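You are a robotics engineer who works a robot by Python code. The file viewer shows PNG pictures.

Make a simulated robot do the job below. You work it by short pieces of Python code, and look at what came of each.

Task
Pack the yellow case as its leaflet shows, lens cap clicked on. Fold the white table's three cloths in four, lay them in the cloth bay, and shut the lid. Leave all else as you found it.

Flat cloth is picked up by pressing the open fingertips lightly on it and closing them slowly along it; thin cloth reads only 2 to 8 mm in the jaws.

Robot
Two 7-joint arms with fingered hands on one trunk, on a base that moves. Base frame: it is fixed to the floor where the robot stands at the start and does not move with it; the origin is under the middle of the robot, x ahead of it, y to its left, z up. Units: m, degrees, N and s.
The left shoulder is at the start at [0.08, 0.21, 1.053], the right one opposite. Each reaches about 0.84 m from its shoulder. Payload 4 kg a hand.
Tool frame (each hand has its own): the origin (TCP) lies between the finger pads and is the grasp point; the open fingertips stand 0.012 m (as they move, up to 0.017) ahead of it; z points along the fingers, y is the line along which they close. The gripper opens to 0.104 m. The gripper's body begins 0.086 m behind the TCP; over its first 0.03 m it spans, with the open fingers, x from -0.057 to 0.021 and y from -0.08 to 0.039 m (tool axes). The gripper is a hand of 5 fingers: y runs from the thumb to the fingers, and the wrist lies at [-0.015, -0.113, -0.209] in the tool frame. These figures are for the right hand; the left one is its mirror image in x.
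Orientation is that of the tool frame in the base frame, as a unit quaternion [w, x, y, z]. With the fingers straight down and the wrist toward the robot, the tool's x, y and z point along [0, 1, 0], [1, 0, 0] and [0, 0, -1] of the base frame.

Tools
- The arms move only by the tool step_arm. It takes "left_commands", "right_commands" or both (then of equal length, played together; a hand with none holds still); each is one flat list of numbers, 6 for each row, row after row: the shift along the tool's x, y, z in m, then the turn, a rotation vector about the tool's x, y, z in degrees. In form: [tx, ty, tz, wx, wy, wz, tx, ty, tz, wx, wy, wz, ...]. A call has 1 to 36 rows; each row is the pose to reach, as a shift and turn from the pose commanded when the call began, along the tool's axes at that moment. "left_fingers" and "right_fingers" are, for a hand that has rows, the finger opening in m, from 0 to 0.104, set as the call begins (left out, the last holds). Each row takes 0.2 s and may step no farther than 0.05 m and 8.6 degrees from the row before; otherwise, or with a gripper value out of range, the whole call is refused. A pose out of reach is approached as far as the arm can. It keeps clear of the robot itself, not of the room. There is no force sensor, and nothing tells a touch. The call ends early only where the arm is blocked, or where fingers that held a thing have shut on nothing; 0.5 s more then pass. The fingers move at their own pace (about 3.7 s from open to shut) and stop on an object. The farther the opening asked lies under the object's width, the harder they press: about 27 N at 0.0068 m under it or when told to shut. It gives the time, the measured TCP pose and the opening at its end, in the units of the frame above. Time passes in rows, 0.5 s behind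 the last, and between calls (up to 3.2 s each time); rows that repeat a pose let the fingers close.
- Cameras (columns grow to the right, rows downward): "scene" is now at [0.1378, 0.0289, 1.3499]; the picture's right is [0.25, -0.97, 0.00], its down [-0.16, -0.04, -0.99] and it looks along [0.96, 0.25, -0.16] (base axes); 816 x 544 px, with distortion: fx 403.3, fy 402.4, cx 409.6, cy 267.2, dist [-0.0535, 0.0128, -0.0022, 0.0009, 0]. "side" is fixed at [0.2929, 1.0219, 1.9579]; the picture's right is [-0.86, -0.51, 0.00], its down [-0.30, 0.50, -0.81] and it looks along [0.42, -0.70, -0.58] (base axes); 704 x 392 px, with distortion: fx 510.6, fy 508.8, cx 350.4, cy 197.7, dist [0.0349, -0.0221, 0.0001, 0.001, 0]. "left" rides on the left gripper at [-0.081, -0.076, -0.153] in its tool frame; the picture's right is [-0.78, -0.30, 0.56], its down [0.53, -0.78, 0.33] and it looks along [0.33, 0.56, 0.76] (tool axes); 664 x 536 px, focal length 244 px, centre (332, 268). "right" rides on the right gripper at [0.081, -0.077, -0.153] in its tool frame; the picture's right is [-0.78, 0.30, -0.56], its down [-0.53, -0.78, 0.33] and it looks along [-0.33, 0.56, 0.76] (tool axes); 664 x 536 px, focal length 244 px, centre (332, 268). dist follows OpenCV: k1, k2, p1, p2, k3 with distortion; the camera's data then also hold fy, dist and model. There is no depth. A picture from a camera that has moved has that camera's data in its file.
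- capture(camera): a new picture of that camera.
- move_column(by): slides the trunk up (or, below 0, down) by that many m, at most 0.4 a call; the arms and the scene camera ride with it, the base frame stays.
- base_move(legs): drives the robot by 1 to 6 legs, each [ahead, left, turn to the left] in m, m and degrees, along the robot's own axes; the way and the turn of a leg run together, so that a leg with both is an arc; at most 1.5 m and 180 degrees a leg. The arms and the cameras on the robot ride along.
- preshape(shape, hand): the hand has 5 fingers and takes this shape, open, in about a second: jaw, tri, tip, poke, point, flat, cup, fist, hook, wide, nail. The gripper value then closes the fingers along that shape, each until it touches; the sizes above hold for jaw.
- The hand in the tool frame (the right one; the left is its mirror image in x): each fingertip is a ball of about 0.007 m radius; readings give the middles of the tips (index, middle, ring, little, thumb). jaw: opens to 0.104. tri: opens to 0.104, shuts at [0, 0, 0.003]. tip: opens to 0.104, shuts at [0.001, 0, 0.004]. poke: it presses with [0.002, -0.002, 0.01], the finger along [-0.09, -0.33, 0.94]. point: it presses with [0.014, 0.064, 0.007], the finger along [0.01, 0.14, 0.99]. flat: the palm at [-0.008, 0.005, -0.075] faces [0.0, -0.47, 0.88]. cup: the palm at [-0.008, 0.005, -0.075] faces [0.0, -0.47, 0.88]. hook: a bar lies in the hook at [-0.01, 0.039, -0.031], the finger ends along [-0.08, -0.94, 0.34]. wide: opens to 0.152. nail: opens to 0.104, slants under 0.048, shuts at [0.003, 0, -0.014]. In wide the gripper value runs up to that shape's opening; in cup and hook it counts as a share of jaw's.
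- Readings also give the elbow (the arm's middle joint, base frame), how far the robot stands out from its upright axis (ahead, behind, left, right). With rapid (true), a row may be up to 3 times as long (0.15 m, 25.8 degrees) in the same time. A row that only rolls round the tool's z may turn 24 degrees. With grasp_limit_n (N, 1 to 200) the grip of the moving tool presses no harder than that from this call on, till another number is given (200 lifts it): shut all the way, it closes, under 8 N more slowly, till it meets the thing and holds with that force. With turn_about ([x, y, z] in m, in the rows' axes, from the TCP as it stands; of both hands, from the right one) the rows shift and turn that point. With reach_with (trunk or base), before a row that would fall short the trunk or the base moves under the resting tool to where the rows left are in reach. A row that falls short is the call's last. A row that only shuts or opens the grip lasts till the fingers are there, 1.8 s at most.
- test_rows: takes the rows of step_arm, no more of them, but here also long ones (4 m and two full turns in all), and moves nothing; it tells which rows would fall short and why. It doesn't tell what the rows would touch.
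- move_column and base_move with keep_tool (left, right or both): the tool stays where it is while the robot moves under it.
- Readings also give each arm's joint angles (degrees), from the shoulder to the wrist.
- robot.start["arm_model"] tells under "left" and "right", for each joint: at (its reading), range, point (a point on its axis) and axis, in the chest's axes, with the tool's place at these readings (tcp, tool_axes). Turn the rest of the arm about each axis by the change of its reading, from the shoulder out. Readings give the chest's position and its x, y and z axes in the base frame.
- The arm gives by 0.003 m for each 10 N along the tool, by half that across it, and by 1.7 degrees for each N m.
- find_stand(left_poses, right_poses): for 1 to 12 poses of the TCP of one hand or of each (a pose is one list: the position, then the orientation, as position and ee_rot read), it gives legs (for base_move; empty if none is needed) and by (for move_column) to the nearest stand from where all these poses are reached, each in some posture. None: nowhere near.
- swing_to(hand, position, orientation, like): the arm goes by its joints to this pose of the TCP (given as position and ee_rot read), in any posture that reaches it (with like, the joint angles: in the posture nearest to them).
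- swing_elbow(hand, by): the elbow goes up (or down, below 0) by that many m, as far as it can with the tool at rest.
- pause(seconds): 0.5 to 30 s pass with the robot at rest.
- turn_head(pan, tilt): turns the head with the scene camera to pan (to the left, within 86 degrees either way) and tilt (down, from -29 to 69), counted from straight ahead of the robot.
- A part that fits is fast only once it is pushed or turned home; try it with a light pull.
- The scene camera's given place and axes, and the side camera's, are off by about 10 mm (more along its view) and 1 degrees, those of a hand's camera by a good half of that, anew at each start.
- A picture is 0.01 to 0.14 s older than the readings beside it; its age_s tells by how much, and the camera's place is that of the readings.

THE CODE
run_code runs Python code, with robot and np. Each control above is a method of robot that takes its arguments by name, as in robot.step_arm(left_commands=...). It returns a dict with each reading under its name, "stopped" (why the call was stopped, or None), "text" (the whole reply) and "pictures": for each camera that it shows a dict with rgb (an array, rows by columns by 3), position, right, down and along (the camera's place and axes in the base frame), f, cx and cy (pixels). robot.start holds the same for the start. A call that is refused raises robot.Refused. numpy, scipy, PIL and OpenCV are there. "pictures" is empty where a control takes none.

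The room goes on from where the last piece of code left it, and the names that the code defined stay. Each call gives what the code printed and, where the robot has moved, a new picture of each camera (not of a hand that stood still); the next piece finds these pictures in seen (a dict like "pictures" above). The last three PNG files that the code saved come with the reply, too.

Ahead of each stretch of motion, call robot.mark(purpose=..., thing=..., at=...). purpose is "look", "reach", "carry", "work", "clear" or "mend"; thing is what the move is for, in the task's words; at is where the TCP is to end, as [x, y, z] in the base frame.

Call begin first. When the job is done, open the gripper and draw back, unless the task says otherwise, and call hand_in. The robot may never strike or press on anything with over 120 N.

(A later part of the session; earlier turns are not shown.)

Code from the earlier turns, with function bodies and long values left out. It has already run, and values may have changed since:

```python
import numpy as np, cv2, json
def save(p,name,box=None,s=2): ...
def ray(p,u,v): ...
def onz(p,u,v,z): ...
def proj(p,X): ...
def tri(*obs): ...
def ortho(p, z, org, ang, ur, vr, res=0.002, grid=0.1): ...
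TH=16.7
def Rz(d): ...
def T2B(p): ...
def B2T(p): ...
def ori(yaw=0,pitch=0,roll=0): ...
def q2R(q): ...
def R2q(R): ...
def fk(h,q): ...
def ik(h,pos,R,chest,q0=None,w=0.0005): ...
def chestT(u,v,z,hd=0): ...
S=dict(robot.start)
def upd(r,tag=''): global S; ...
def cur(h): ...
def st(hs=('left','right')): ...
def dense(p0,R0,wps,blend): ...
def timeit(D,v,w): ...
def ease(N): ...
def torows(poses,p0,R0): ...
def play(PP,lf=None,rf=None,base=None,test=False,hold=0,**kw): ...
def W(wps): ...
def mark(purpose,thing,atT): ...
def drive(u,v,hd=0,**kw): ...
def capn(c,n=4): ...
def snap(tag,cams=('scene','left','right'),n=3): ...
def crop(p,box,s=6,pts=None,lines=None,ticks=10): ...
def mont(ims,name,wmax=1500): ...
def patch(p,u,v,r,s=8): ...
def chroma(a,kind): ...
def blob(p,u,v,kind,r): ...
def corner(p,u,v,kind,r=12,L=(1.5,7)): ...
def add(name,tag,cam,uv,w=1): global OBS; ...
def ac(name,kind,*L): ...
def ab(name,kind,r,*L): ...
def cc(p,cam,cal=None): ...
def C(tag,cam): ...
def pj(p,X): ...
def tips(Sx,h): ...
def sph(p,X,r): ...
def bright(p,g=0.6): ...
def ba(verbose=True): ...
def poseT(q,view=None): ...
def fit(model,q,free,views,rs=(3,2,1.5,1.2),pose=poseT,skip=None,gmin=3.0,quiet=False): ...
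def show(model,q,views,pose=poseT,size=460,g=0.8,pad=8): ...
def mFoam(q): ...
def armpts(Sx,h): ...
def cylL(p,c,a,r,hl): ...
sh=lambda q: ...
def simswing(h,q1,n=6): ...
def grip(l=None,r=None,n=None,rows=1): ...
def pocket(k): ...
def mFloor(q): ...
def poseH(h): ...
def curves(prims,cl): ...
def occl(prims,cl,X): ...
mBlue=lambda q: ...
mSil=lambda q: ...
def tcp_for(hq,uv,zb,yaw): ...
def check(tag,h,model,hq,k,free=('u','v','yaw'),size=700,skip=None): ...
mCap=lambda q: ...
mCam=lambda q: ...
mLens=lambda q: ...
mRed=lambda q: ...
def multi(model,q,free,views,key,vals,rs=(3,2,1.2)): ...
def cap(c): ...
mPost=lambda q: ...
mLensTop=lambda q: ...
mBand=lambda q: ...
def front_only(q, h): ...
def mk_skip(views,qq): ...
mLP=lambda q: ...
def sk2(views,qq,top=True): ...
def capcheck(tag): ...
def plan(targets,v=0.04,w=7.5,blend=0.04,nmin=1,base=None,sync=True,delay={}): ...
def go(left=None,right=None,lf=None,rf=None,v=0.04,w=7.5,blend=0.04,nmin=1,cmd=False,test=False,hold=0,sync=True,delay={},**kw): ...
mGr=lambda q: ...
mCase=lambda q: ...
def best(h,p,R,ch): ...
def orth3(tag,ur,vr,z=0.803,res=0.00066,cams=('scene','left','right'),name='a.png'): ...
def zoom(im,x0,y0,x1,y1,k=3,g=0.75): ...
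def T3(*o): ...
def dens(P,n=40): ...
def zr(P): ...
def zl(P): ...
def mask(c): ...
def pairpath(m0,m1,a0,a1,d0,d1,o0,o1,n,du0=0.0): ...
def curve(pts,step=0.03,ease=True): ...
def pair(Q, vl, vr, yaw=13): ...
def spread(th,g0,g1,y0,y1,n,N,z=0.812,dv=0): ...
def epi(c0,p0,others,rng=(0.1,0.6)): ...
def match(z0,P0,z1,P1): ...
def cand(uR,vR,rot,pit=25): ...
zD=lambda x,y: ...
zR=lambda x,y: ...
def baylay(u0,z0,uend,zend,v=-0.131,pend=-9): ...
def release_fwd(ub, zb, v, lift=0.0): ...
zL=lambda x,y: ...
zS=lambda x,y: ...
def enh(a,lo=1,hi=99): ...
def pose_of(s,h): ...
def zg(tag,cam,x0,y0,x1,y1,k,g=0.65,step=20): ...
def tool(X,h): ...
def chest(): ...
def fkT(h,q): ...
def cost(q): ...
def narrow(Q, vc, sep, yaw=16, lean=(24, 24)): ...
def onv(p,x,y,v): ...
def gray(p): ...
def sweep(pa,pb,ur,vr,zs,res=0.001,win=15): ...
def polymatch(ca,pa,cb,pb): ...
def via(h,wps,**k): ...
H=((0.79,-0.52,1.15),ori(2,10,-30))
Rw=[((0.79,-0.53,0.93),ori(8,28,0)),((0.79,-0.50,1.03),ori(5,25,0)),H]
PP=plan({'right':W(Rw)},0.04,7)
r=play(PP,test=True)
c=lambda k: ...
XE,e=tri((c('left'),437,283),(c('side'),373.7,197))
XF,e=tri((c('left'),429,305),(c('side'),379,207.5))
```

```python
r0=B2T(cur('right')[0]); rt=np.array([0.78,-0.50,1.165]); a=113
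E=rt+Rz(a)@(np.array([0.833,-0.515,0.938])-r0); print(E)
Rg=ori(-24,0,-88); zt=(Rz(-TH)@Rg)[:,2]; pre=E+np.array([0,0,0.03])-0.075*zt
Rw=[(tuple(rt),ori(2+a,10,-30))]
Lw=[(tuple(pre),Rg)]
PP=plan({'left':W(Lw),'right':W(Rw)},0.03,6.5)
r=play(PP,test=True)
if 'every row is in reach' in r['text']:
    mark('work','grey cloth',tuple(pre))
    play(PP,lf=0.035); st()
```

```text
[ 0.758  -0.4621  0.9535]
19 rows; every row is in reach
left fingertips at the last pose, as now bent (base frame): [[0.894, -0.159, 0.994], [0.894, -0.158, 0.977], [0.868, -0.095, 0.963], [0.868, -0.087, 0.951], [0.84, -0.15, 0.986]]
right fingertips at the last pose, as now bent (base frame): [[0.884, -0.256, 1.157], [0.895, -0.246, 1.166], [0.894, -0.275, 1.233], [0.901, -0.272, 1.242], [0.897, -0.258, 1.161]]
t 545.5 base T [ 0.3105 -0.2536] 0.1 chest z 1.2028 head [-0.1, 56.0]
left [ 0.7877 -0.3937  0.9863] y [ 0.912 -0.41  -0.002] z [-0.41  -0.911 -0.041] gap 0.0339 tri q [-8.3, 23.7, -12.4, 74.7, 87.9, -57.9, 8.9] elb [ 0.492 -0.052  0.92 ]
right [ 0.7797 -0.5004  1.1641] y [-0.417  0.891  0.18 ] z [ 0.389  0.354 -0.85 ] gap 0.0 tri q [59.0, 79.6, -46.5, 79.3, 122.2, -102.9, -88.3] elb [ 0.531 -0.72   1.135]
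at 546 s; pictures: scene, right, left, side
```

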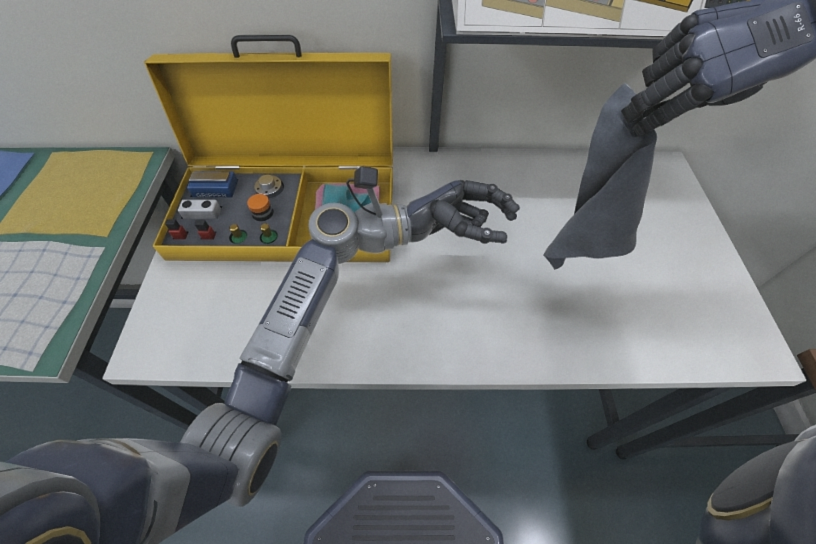

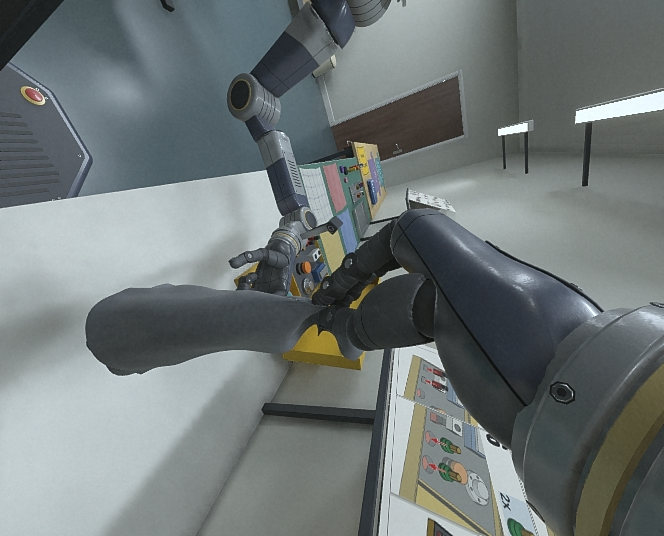

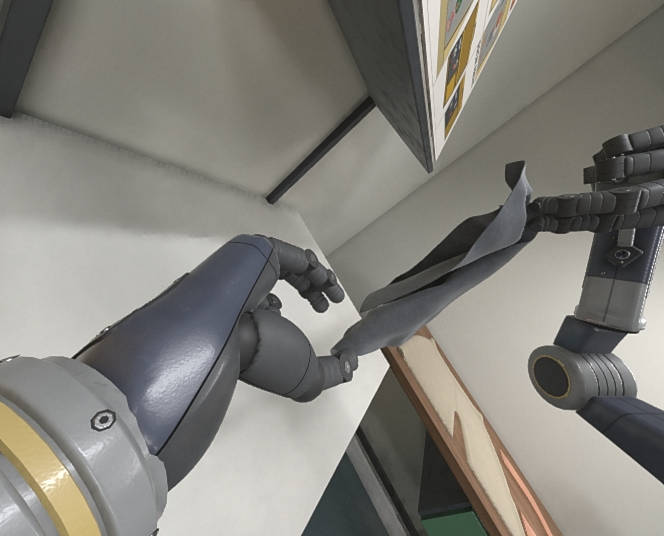

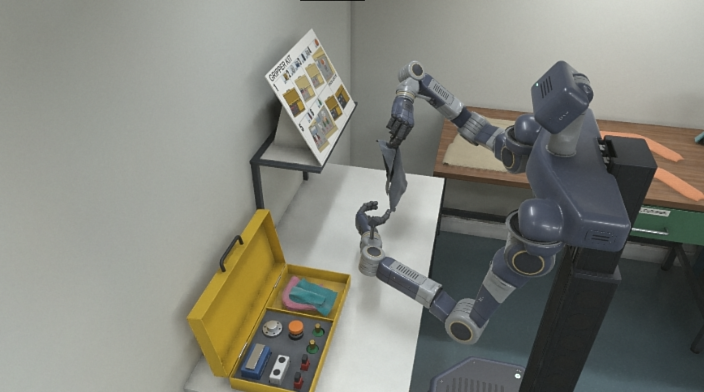

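```python
snap('g4',('scene','left','right','side'),n=8)
mont([enh(zg('g4','scene',485,170,650,280,6,0.55,10)),enh(zg('g4','left',300,245,470,385,5,0.5,10)),enh(zg('g4','side',360,135,420,225,9,0.55,10)),enh(zg('g4','left',300,150,560,385,3,0.5,20))],'a.png',1900)
```

```text
at 546 s; pictures: a.png
```

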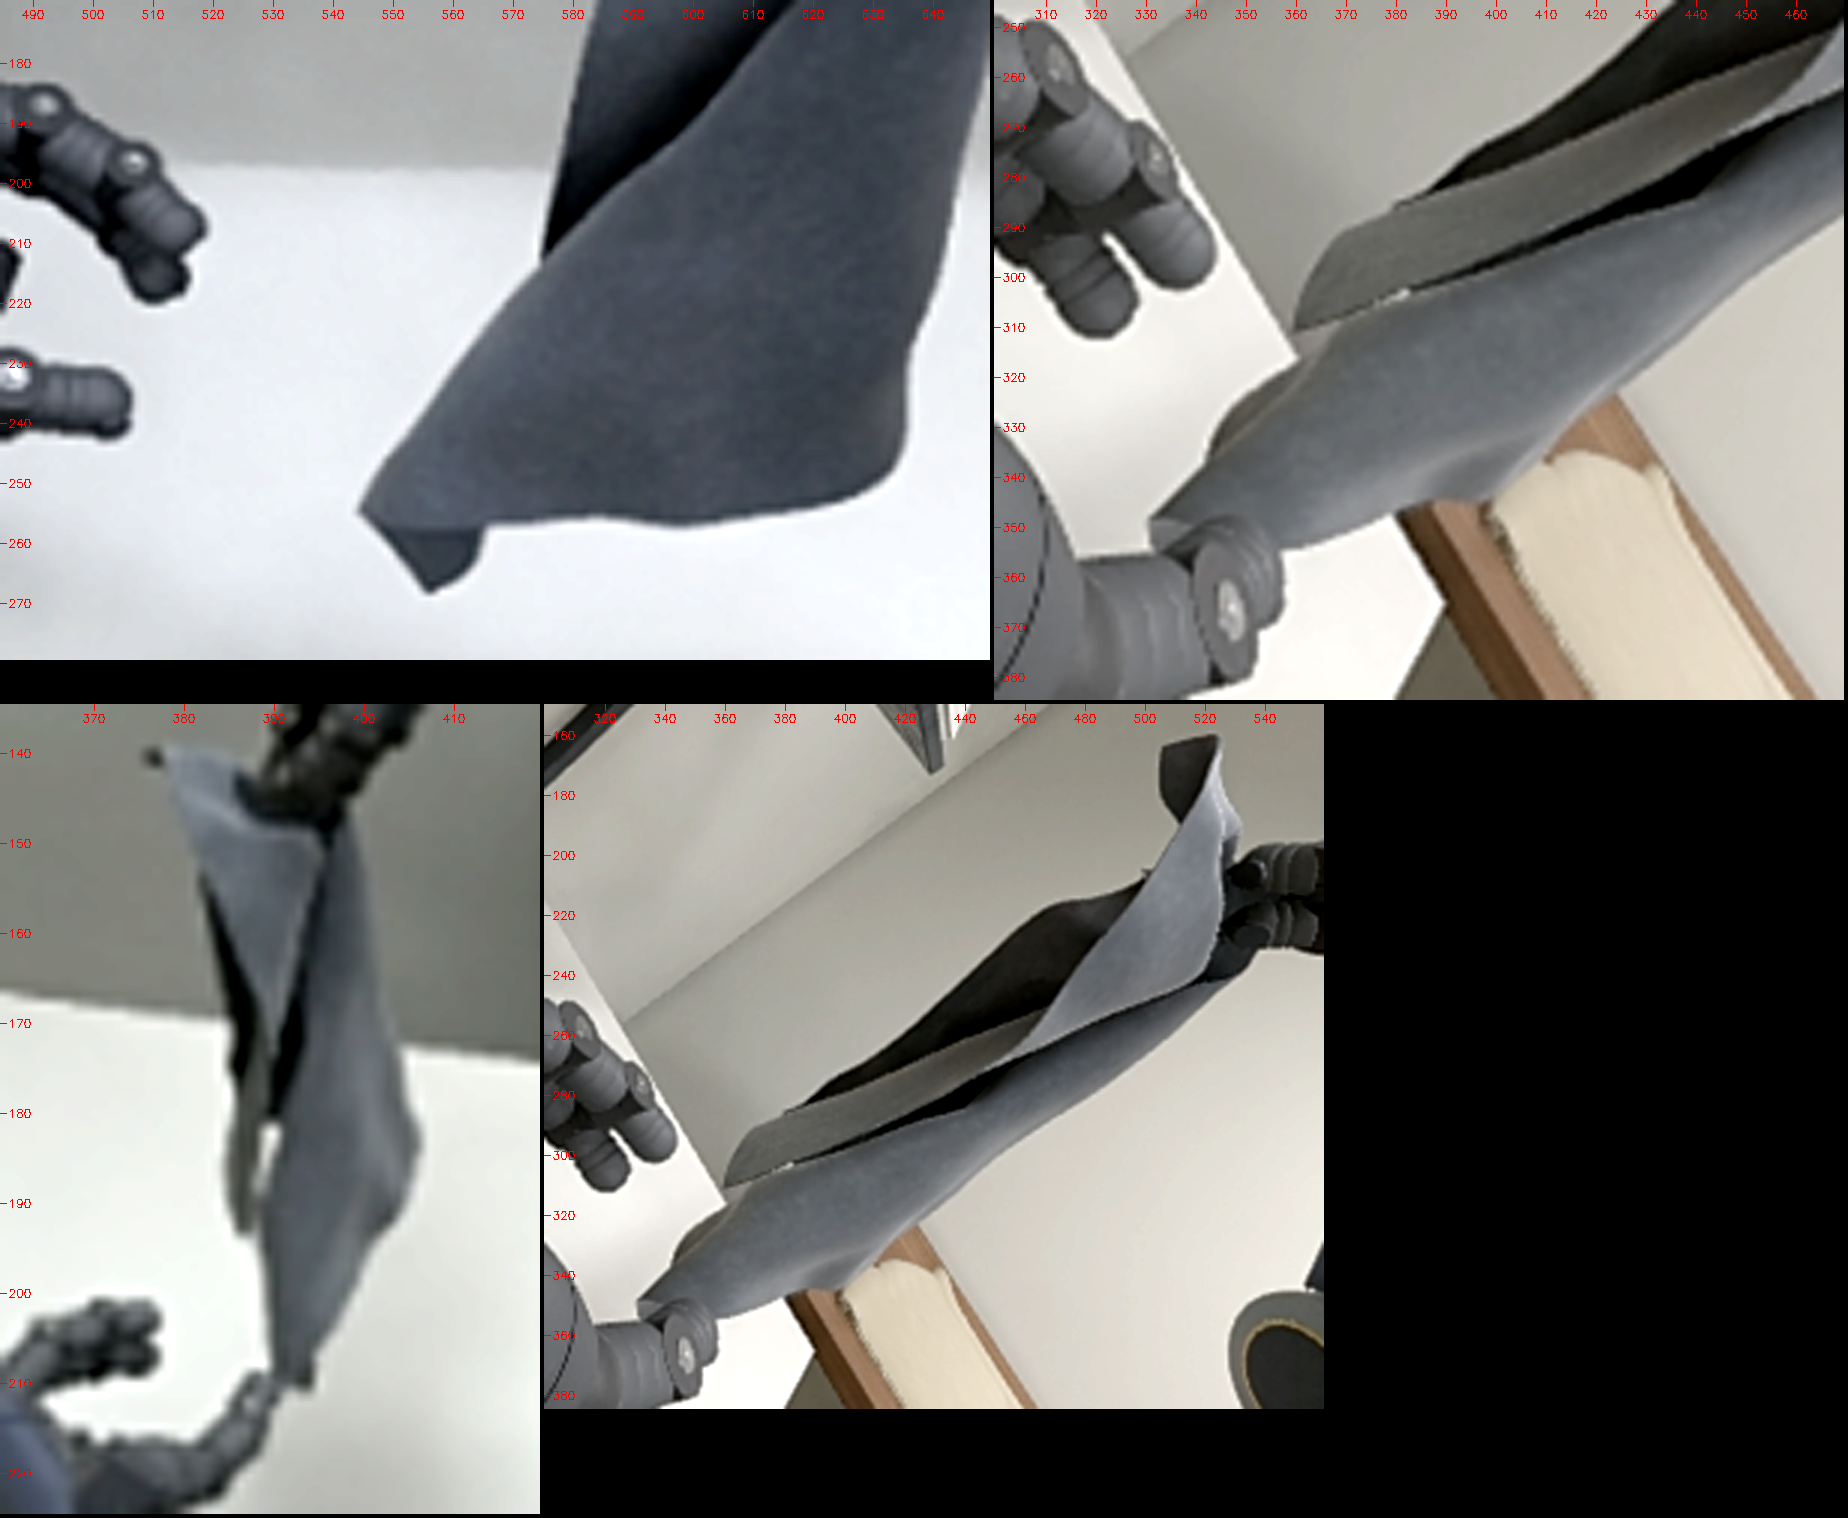

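```python
c=lambda k:C('g4',k)
XE,e=tri((c('scene'),544.3,254.5),(c('left'),331,349)); print('E',B2T(XE),e,tool(XE,'left'),pj(c('side'),XE))
for z in (0.91,0.92,0.93,0.94): 
    P=onz(c('scene'),556,268.5,z); print('F?',B2T(P).round(4),pj(c('left'),P).round(1),pj(c('side'),P).round(1),pj(c('right'),P).round(1))
print('flap edge'); polymatch(c('scene'),[(550,244),(558,233),(567,222),(576,212),(590,199)],c('left'),[(331,349),(343,338),(354,327),(364,314),(381,304),(410,294),(440,284)])
print('flap rim'); polymatch(c('scene'),[(553,257),(565,257),(580,255.5),(595,257)],c('left'),[(331,349),(345,353),(360,354),(375,350),(385,344),(398,345)])
for x,y in ((343,334),(350,324),(360,318)): 
    o,d=ray(c('left'),x,y); print((x,y),[B2T(o+d/np.linalg.norm(d)*s).round(3) for s in (0.27,0.29,0.31)])
mont([enh(zg('g4','left',320,305,385,365,13,0.5,10),5,70),enh(zg('g4','scene',535,235,585,275,16,0.55,10),5,60)],'a.png',1900)
```

```text
E [ 0.7679 -0.4624  0.9327] [0.0007, 0.0007] [0.0506 0.0102 0.0729] [[389.7292 210.1831]]
F? [ 0.7587 -0.4858  0.91  ] [[329. 357.]] [[393.3 211.9]] [[131.7 304. ]]
F? [ 0.752  -0.4813  0.92  ] [[336.7 360.2]] [[395.2 210.6]] [[137.5 296.2]]
F? [ 0.7453 -0.4768  0.93  ] [[344.9 363.6]] [[397.1 209.3]] [[143.3 288.3]]
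F? [ 0.7386 -0.4723  0.94  ] [[353.7 367.2]] [[399. 208.]] [[149.3 280.2]]
flap edge
(550, 244) [(array([ 0.772, -0.466,  0.954]), array([345., 336.]))]
(558, 233) [(array([ 0.778, -0.473,  0.972]), array([359., 321.]))]
(567, 222) [(array([ 0.781, -0.48 ,  0.993]), array([374., 308.]))]
(576, 212) [(array([ 0.778, -0.483,  1.018]), array([396., 299.]))]
(590, 199) [(array([ 0.771, -0.488,  1.05 ]), array([429., 288.]))]
flap rim
(553, 257) [(array([ 0.767, -0.477,  0.926]), array([332., 349.])), (array([ 0.766, -0.476,  0.927]), array([333., 349.])), (array([ 0.765, -0.476,  0.928]), array([334., 350.]))]
(565, 257) [(array([ 0.745, -0.48 ,  0.96 ]), array([368., 352.])), (array([ 0.744, -0.48 ,  0.961]), array([368., 352.]))]
(580, 255.5) [(array([ 0.741, -0.497,  0.969]), array([381., 347.])), (array([ 0.741, -0.497,  0.97 ]), array([381., 346.]))]
(595, 257) [(array([ 0.736, -0.516,  0.973]), array([389., 344.])), (array([ 0.735, -0.515,  0.974]), array([390., 344.])), (array([ 0.732, -0.513,  0.979]), array([394., 345.]))]
(343, 334) [array([ 0.775, -0.465,  0.952]), array([ 0.774, -0.483,  0.943]), array([ 0.773, -0.5  ,  0.934])]
(350, 324) [array([ 0.78 , -0.47 ,  0.963]), array([ 0.78 , -0.488,  0.955]), array([ 0.779, -0.507,  0.946])]
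(360, 318) [array([ 0.78 , -0.475,  0.975]), array([ 0.78 , -0.494,  0.967]), array([ 0.779, -0.512,  0.959])]
at 546 s; pictures: a.png
```

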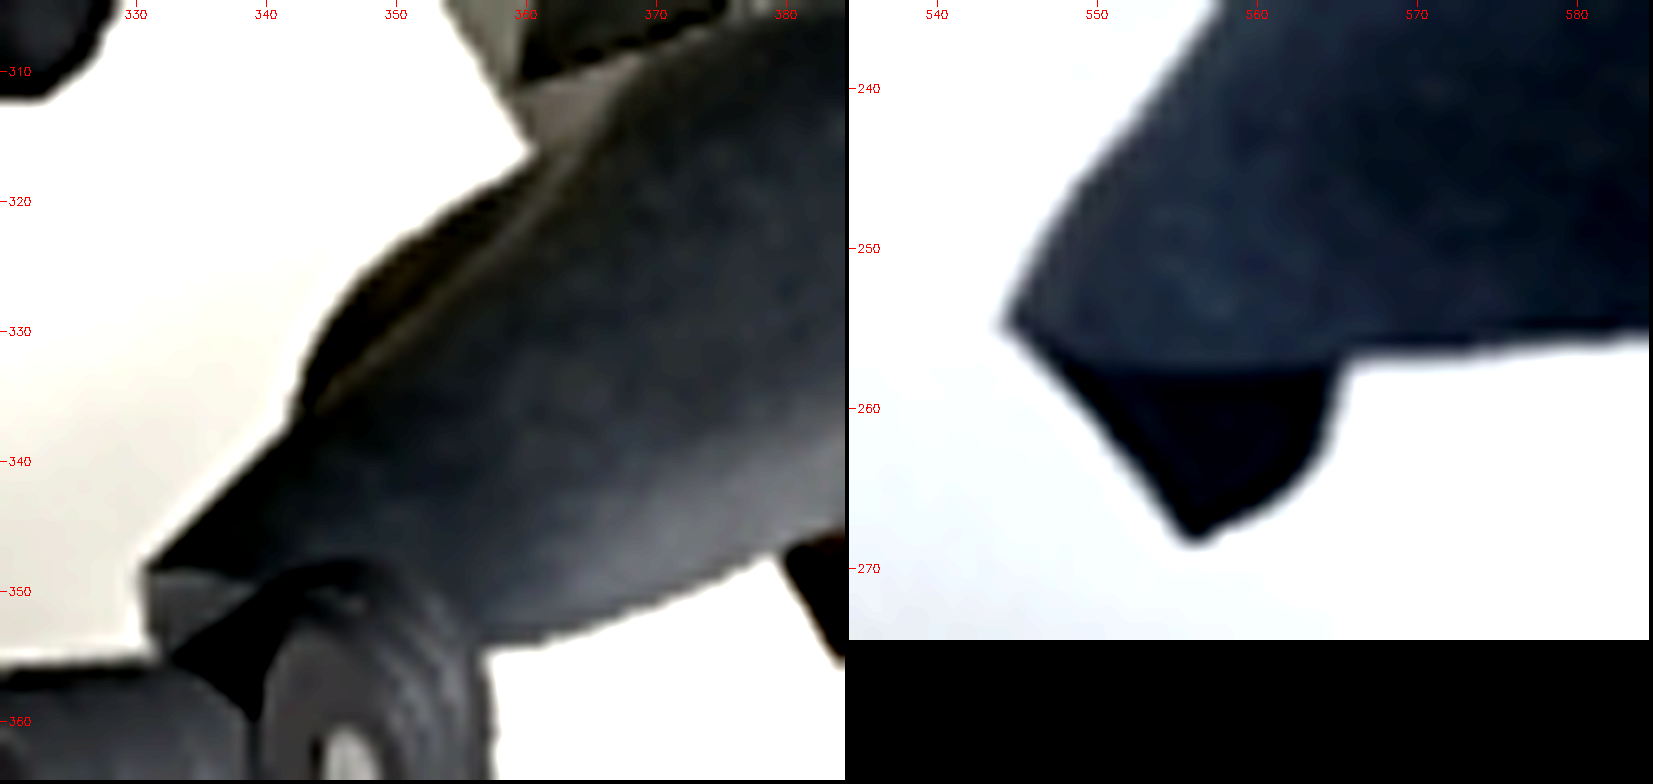

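```python
for zr in (1.22,1.25):
    via('right',[((0.78,-0.50,zr),ori(115,10,-30))])
    F=np.array([0.7535,-0.4825,0.918+zr-1.164]); Gp=F+np.array([0.004,0.003,0.019])
    for roll in (-115,-125):
        Rg=ori(-28,0,roll); zt=(Rz(-TH)@Rg)[:,2]
        via('left',[(tuple(Gp-0.06*zt),Rg),(tuple(Gp),Rg)]); print('   wrist',(Gp-0.113*(Rz(-TH)@Rg)[:,1]-0.209*zt).round(3), ik('left',T2B(Gp),Rg,chest(),np.array(S['left_joint angles'])))
```

```text
right every row is in reach
left every row is in reach
   wrist [ 0.747 -0.259  0.905] (array([-32.,  27.,   0.,  53., 123., -55., -14.]), 0.0, array([[ 0.489, -0.107,  0.927],
       [ 0.743, -0.264,  0.891]]))
left every row is in reach
   wrist [ 0.738 -0.275  0.873] (array([-39.,  29.,   7.,  44., 133., -61., -19.]), 0.0, array([[ 0.487, -0.125,  0.93 ],
       [ 0.734, -0.282,  0.861]]))
right every row is in reach
left every row is in reach
   wrist [ 0.747 -0.259  0.935] (array([-31.,  26.,  -2.,  59., 121., -51.,  -8.]), 0.0, array([[ 0.49 , -0.103,  0.926],
       [ 0.743, -0.264,  0.921]]))
left every row is in reach
   wrist [ 0.738 -0.275  0.903] (array([-37.,  27.,   5.,  52., 132., -56., -15.]), 0.0, array([[ 0.484, -0.119,  0.927],
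       [ 0.734, -0.282,  0.891]]))
at 546 s; pictures: scene, side
```

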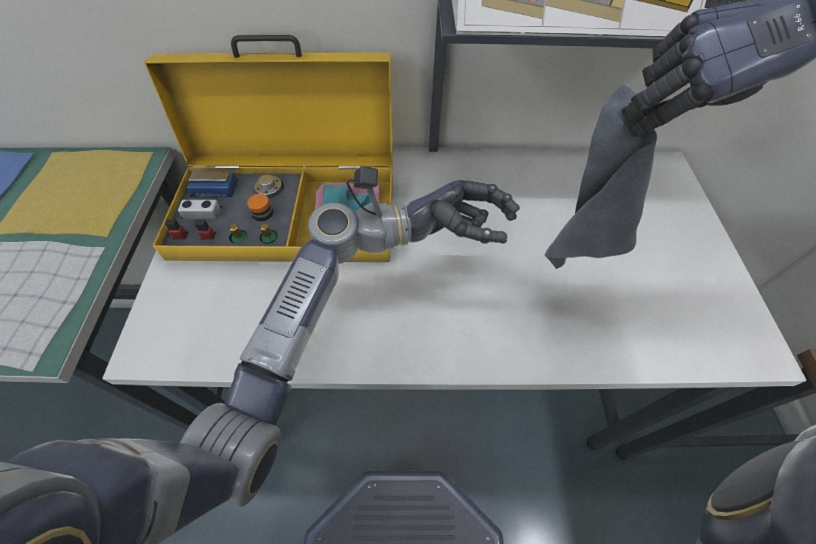

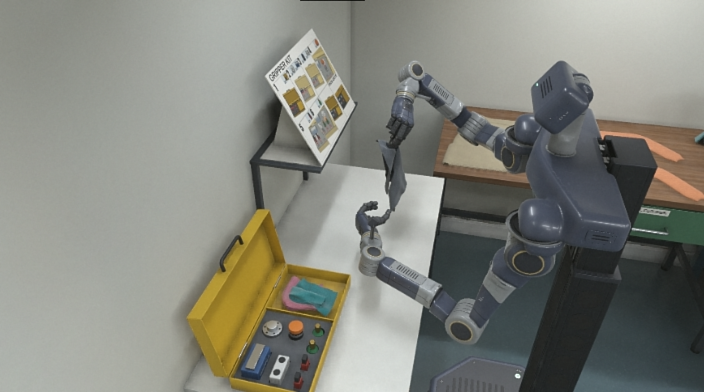

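```python
zr=1.262; F=np.array([0.7535,-0.4825,0.918+zr-1.164]); Gp=F+np.array([0.004,0.003,0.019])
Rg=ori(-28,0,-122); zt=(Rz(-TH)@Rg)[:,2]; pre=Gp-0.06*zt
Rw=[((0.78,-0.50,zr),ori(115,10,-30),0.018)]; Lw=[(tuple(pre),Rg)]
r=go(left=Lw,right=Rw,test=True,w=5)
if 'every row is in reach' in r['text']:
    mark('reach','grey cloth',tuple(pre))
    go(left=Lw,right=Rw,w=5,lf=0.03,cmd=True); st()
```

```text
9 rows; every row is in reach
left fingertips at the last pose, as now bent (base frame): [[0.897, -0.195, 1.013], [0.895, -0.205, 0.998], [0.873, -0.158, 0.953], [0.872, -0.158, 0.94], [0.847, -0.189, 1.005]]
right fingertips at the last pose, as now bent (base frame): [[0.885, -0.256, 1.255], [0.895, -0.245, 1.264], [0.894, -0.274, 1.331], [0.901, -0.27, 1.34], [0.897, -0.257, 1.26]]
t 548.1 base T [ 0.3105 -0.2536] 0.1 chest z 1.2032 head [-0.1, 56.0]
left [ 0.781  -0.435   1.0034] y [ 0.883 -0.47  -0.003] z [-0.397 -0.749  0.531] gap 0.0291 tri q [-26.3, 26.6, -1.9, 51.0, 129.4, -60.7, -11.9] elb [ 0.494 -0.093  0.926]
right [ 0.7802 -0.5009  1.2615] y [-0.415  0.892  0.178] z [ 0.391  0.352 -0.85 ] gap 0.0 tri q [54.7, 93.5, -40.9, 68.2, 128.5, -107.4, -82.3] elb [ 0.556 -0.715  1.207]
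at 548 s; pictures: scene, right, left, side
```

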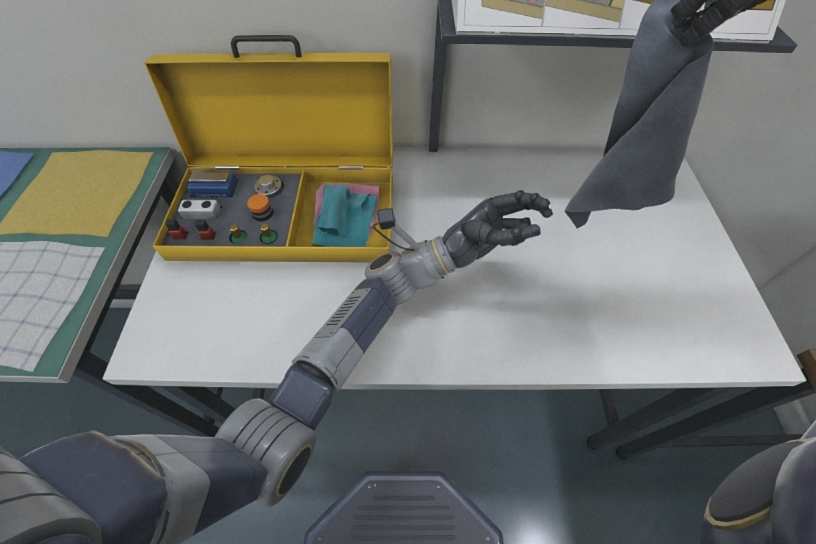

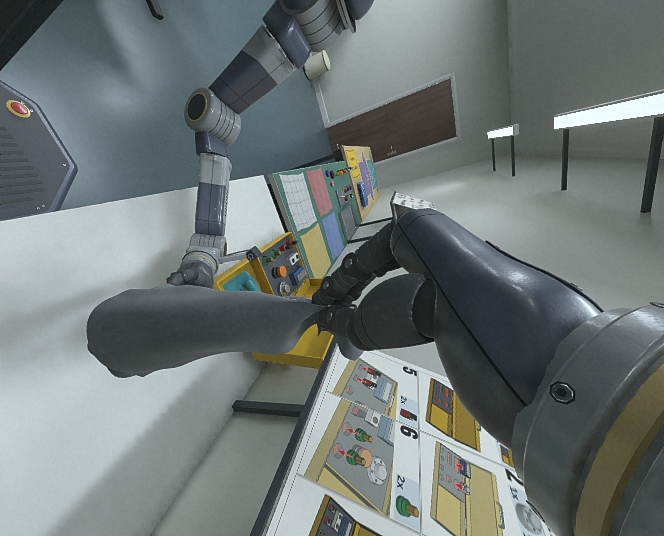

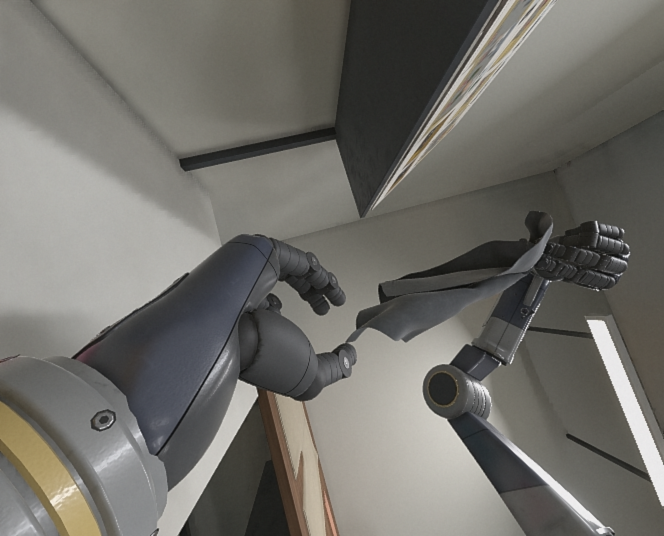

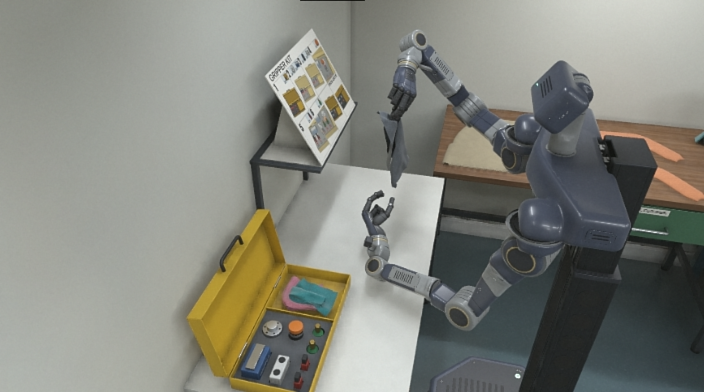

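```python
snap('g5',('scene','left','right','side'),n=8)
mont([enh(zg('g5','scene',510,150,690,275,6,0.55,10)),enh(zg('g5','left',290,235,460,385,5,0.5,10)),enh(zg('g5','side',360,125,420,215,9,0.55,10)),enh(zg('g5','left',290,120,600,385,3,0.5,20))],'a.png',1950)
```

```text
at 548 s; pictures: a.png
```

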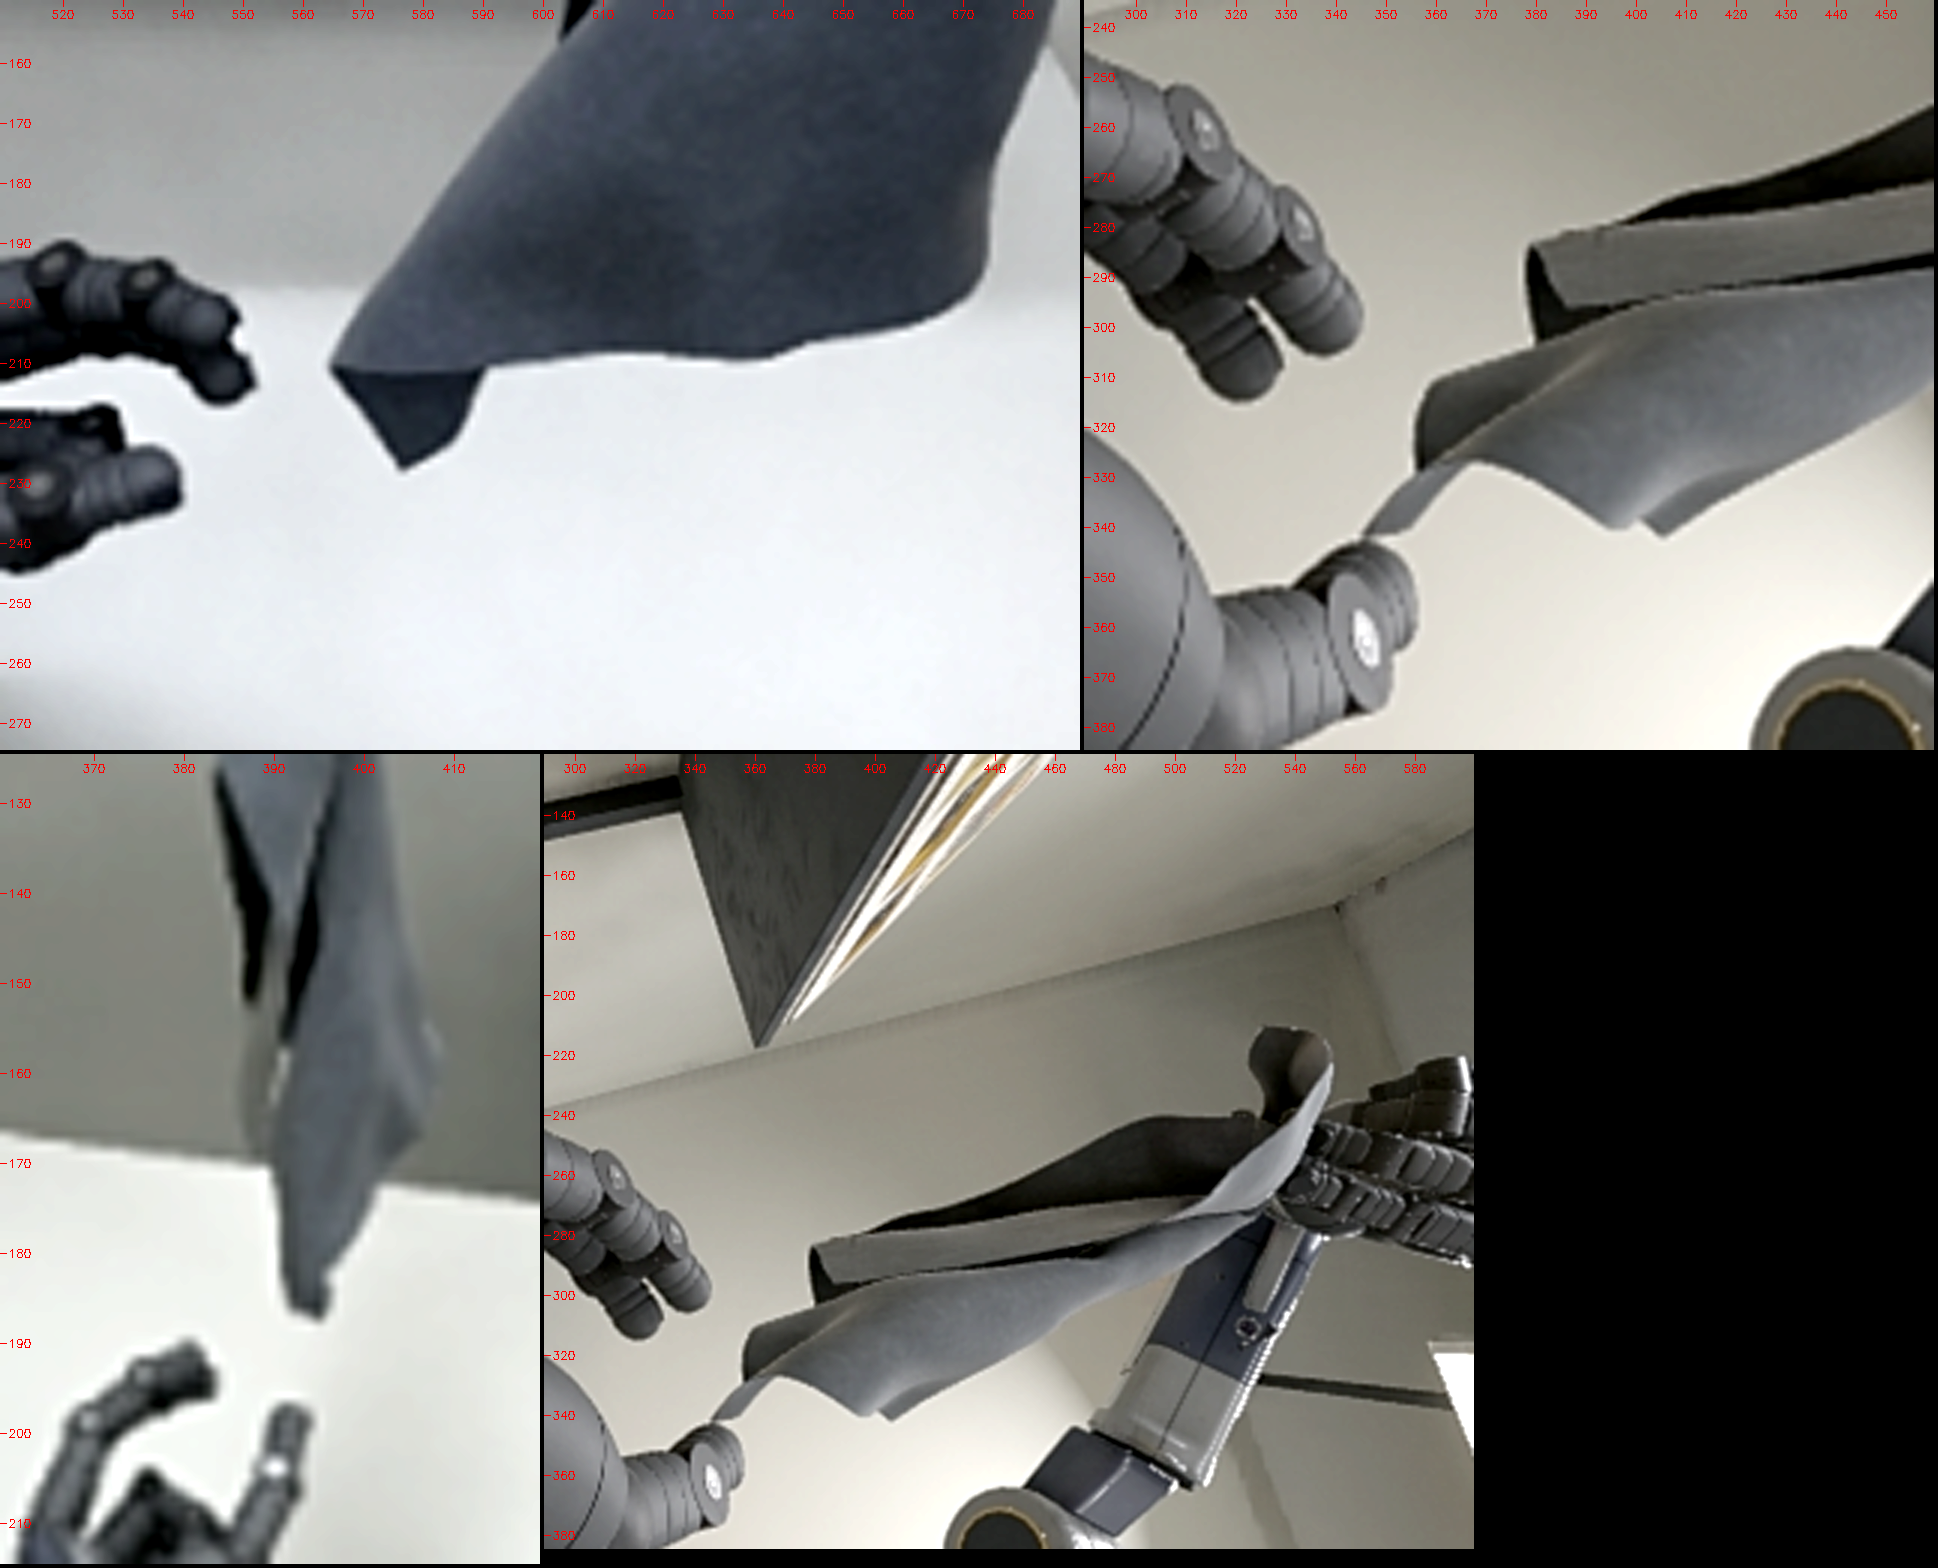

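```python
c=lambda k:C('g5',k)
XF,e=tri((c('scene'),576.7,227.5),(c('left'),345,342.5),(c('side'),395.5,187)); print('F',B2T(XF),e,tool(XF,'left'))
XE,e=tri((c('scene'),564.7,210.7),(c('left'),366,326.5)); print('E',B2T(XE),e,tool(XE,'left'))
X2,e=tri((c('scene'),586,222),(c('left'),354.5,340)); print('e2',B2T(X2),e,tool(X2,'left'))
X3,e=tri((c('scene'),590,211.5),(c('left'),359,332)); print('e3',B2T(X3),e,tool(X3,'left'))
polymatch(c('scene'),[(575,211),(590,210.5),(610,208)],c('left'),[(366,326.5),(380,331),(397,340)])
```

```text
F [ 0.7564 -0.4825  1.013 ] [0.0016, 0.0007, 0.002] [0.0203 0.0005 0.0505]
E [ 0.7679 -0.4612  1.032 ] [0.0003, 0.0003] [-0.0087  0.0006  0.04  ]
e2 [ 0.7553 -0.4895  1.0231] [0.0007, 0.0007] [0.0152 0.0028 0.0615]
e3 [ 0.7625 -0.493   1.0318] [0.0032, 0.0032] [0.0077 0.0108 0.0659]
(575, 211) [(array([ 0.766, -0.474,  1.034]), array([366., 326.])), (array([ 0.766, -0.473,  1.034]), array([366., 327.])), (array([ 0.766, -0.473,  1.035]), array([367., 327.]))]
(590, 210.5) [(array([ 0.763, -0.491,  1.038]), array([366., 326.])), (array([ 0.763, -0.491,  1.038]), array([366., 327.])), (array([ 0.763, -0.491,  1.038]), array([367., 327.]))]
(610, 208) [(array([ 0.761, -0.514,  1.043]), array([366., 326.])), (array([ 0.761, -0.514,  1.043]), array([366., 327.])), (array([ 0.761, -0.514,  1.043]), array([367., 327.]))]
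at 548 s; pictures: none, as the robot has not moved
```

```python
import inspect
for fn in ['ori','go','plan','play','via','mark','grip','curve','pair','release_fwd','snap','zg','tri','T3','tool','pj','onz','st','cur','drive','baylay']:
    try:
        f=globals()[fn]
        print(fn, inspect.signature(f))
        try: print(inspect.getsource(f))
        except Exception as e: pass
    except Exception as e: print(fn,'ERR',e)
st(['left','right'])
```

```text
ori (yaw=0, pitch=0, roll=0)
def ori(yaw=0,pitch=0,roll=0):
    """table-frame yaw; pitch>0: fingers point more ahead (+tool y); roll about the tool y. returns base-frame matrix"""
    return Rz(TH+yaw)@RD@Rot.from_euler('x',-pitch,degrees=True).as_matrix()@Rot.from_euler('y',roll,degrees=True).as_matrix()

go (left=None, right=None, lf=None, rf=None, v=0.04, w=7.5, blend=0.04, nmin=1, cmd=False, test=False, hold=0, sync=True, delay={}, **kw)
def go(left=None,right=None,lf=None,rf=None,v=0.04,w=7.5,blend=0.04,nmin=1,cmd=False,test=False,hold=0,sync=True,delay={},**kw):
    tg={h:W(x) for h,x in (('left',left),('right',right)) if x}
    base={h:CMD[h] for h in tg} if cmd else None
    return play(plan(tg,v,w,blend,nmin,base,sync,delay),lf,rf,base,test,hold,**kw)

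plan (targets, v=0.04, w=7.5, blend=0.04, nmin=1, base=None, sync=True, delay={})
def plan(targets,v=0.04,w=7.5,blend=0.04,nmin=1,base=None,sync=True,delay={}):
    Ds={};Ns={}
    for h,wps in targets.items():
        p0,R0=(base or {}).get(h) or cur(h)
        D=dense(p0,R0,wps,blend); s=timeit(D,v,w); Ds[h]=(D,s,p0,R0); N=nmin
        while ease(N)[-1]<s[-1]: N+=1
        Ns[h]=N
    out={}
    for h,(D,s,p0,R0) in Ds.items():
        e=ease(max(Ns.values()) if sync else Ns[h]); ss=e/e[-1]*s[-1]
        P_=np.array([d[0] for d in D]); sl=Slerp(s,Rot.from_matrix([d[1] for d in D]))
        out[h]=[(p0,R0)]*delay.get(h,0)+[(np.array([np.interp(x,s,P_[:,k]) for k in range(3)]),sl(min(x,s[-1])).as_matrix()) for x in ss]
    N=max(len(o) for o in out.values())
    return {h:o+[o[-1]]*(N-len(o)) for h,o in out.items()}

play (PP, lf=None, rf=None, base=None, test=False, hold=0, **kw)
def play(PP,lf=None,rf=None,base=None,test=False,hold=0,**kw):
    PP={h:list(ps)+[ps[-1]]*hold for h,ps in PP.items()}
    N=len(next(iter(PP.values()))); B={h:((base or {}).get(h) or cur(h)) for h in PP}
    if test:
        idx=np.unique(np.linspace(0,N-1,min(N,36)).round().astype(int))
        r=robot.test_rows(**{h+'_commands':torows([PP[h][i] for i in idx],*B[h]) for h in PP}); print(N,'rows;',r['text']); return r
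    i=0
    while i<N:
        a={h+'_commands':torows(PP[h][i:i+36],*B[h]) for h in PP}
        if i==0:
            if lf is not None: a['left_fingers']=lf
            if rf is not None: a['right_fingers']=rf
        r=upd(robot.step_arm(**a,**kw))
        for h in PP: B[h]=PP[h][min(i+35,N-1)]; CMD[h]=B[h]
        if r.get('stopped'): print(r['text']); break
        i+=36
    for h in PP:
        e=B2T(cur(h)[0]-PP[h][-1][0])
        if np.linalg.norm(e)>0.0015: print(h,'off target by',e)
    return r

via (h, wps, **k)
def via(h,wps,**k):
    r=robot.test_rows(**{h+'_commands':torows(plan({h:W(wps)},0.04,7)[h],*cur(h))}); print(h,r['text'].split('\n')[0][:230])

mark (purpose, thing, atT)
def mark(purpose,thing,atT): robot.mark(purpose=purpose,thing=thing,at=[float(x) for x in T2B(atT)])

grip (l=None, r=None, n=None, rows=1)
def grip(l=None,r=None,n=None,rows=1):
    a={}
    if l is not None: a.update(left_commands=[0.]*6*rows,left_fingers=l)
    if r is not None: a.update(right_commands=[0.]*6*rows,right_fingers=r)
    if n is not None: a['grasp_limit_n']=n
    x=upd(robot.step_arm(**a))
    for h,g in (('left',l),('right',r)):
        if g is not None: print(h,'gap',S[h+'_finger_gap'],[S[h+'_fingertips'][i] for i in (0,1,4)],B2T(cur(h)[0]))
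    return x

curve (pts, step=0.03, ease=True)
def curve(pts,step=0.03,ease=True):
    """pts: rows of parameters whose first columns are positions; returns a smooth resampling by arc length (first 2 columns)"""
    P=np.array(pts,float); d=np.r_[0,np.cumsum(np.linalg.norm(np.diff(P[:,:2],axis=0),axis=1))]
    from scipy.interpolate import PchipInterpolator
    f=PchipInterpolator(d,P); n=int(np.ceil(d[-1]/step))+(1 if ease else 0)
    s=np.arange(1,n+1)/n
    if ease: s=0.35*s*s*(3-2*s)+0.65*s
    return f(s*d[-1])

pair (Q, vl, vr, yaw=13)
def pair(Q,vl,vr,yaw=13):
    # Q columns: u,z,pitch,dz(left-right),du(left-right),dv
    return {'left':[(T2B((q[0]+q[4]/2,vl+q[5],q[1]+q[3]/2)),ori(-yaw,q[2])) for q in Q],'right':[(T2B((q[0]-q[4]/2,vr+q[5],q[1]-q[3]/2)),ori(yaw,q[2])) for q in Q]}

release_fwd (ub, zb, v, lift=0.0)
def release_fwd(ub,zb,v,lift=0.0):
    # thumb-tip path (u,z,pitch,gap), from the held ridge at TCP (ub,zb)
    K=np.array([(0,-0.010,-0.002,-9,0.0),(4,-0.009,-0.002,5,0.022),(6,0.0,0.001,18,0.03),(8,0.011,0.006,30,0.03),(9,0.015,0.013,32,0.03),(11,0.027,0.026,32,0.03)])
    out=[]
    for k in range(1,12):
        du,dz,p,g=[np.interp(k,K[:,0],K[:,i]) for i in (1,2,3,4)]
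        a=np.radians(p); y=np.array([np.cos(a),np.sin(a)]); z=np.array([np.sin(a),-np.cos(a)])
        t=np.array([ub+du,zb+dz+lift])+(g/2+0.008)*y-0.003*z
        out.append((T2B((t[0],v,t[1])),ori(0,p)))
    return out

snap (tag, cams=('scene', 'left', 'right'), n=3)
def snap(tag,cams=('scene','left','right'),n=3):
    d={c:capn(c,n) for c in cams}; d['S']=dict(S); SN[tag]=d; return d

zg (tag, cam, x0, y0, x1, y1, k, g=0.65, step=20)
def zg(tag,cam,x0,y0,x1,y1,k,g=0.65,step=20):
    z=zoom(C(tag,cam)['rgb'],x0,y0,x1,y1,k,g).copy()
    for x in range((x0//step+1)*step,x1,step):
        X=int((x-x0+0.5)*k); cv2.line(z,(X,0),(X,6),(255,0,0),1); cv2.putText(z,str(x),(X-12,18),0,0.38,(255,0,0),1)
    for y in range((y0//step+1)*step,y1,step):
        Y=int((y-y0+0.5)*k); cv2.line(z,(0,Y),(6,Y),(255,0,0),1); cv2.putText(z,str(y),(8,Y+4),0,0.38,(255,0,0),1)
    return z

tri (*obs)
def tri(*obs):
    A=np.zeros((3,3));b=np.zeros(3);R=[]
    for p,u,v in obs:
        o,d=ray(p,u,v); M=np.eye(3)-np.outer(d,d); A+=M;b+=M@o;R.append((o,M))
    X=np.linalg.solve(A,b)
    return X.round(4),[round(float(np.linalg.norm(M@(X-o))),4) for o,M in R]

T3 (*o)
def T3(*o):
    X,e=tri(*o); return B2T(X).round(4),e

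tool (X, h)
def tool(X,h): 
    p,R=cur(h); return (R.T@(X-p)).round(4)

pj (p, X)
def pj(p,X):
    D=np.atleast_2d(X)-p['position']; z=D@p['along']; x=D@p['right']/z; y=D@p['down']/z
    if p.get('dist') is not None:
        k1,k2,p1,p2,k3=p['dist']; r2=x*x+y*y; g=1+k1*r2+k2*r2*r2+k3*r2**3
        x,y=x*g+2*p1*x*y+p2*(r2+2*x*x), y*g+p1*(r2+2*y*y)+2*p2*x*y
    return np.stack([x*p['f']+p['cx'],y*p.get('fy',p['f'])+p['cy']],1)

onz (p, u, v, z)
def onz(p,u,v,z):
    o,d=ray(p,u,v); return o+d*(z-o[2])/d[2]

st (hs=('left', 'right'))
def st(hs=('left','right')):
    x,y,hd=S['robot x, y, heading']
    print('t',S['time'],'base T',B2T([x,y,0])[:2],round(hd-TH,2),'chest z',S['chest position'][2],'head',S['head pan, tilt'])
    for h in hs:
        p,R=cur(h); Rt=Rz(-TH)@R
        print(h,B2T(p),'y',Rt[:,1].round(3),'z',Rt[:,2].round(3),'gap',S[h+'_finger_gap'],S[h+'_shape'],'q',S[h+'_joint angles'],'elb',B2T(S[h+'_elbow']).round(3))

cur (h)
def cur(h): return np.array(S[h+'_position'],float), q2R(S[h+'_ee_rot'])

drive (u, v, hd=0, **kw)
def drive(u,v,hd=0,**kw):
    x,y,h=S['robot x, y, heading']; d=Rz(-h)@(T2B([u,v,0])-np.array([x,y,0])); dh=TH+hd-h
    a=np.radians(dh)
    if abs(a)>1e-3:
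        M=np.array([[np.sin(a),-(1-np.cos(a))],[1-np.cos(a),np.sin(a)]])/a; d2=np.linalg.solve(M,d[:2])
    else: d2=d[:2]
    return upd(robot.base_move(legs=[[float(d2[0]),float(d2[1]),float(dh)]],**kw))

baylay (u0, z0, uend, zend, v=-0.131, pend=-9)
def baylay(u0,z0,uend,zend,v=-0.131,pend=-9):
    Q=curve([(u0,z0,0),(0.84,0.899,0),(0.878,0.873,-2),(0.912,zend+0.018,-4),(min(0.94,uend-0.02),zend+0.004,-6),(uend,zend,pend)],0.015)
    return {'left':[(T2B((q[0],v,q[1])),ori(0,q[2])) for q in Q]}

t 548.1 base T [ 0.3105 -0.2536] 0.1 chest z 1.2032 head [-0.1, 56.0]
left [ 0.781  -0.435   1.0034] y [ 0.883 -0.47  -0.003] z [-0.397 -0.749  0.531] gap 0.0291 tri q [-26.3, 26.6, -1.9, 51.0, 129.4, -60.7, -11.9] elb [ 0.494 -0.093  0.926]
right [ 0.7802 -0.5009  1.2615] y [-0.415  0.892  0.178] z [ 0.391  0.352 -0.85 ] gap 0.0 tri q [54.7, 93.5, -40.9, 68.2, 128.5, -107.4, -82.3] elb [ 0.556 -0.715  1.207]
at 548 s; pictures: none, as the robot has not moved
```

```python
snap('g6',('scene','left','right','side'),3)
from PIL import Image
Image.fromarray(zg('g6','left',132,100,532,436,2.5)).save('a.png')
Image.fromarray(zg('g6','scene',0,0,816,544,1.4,0.8,50)).save('b.png')
Image.fromarray(zg('g6','side',0,0,704,392,1.6,0.8,50)).save('c.png')
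```

```text
at 548 s; pictures: a.png, b.png, c.png
```

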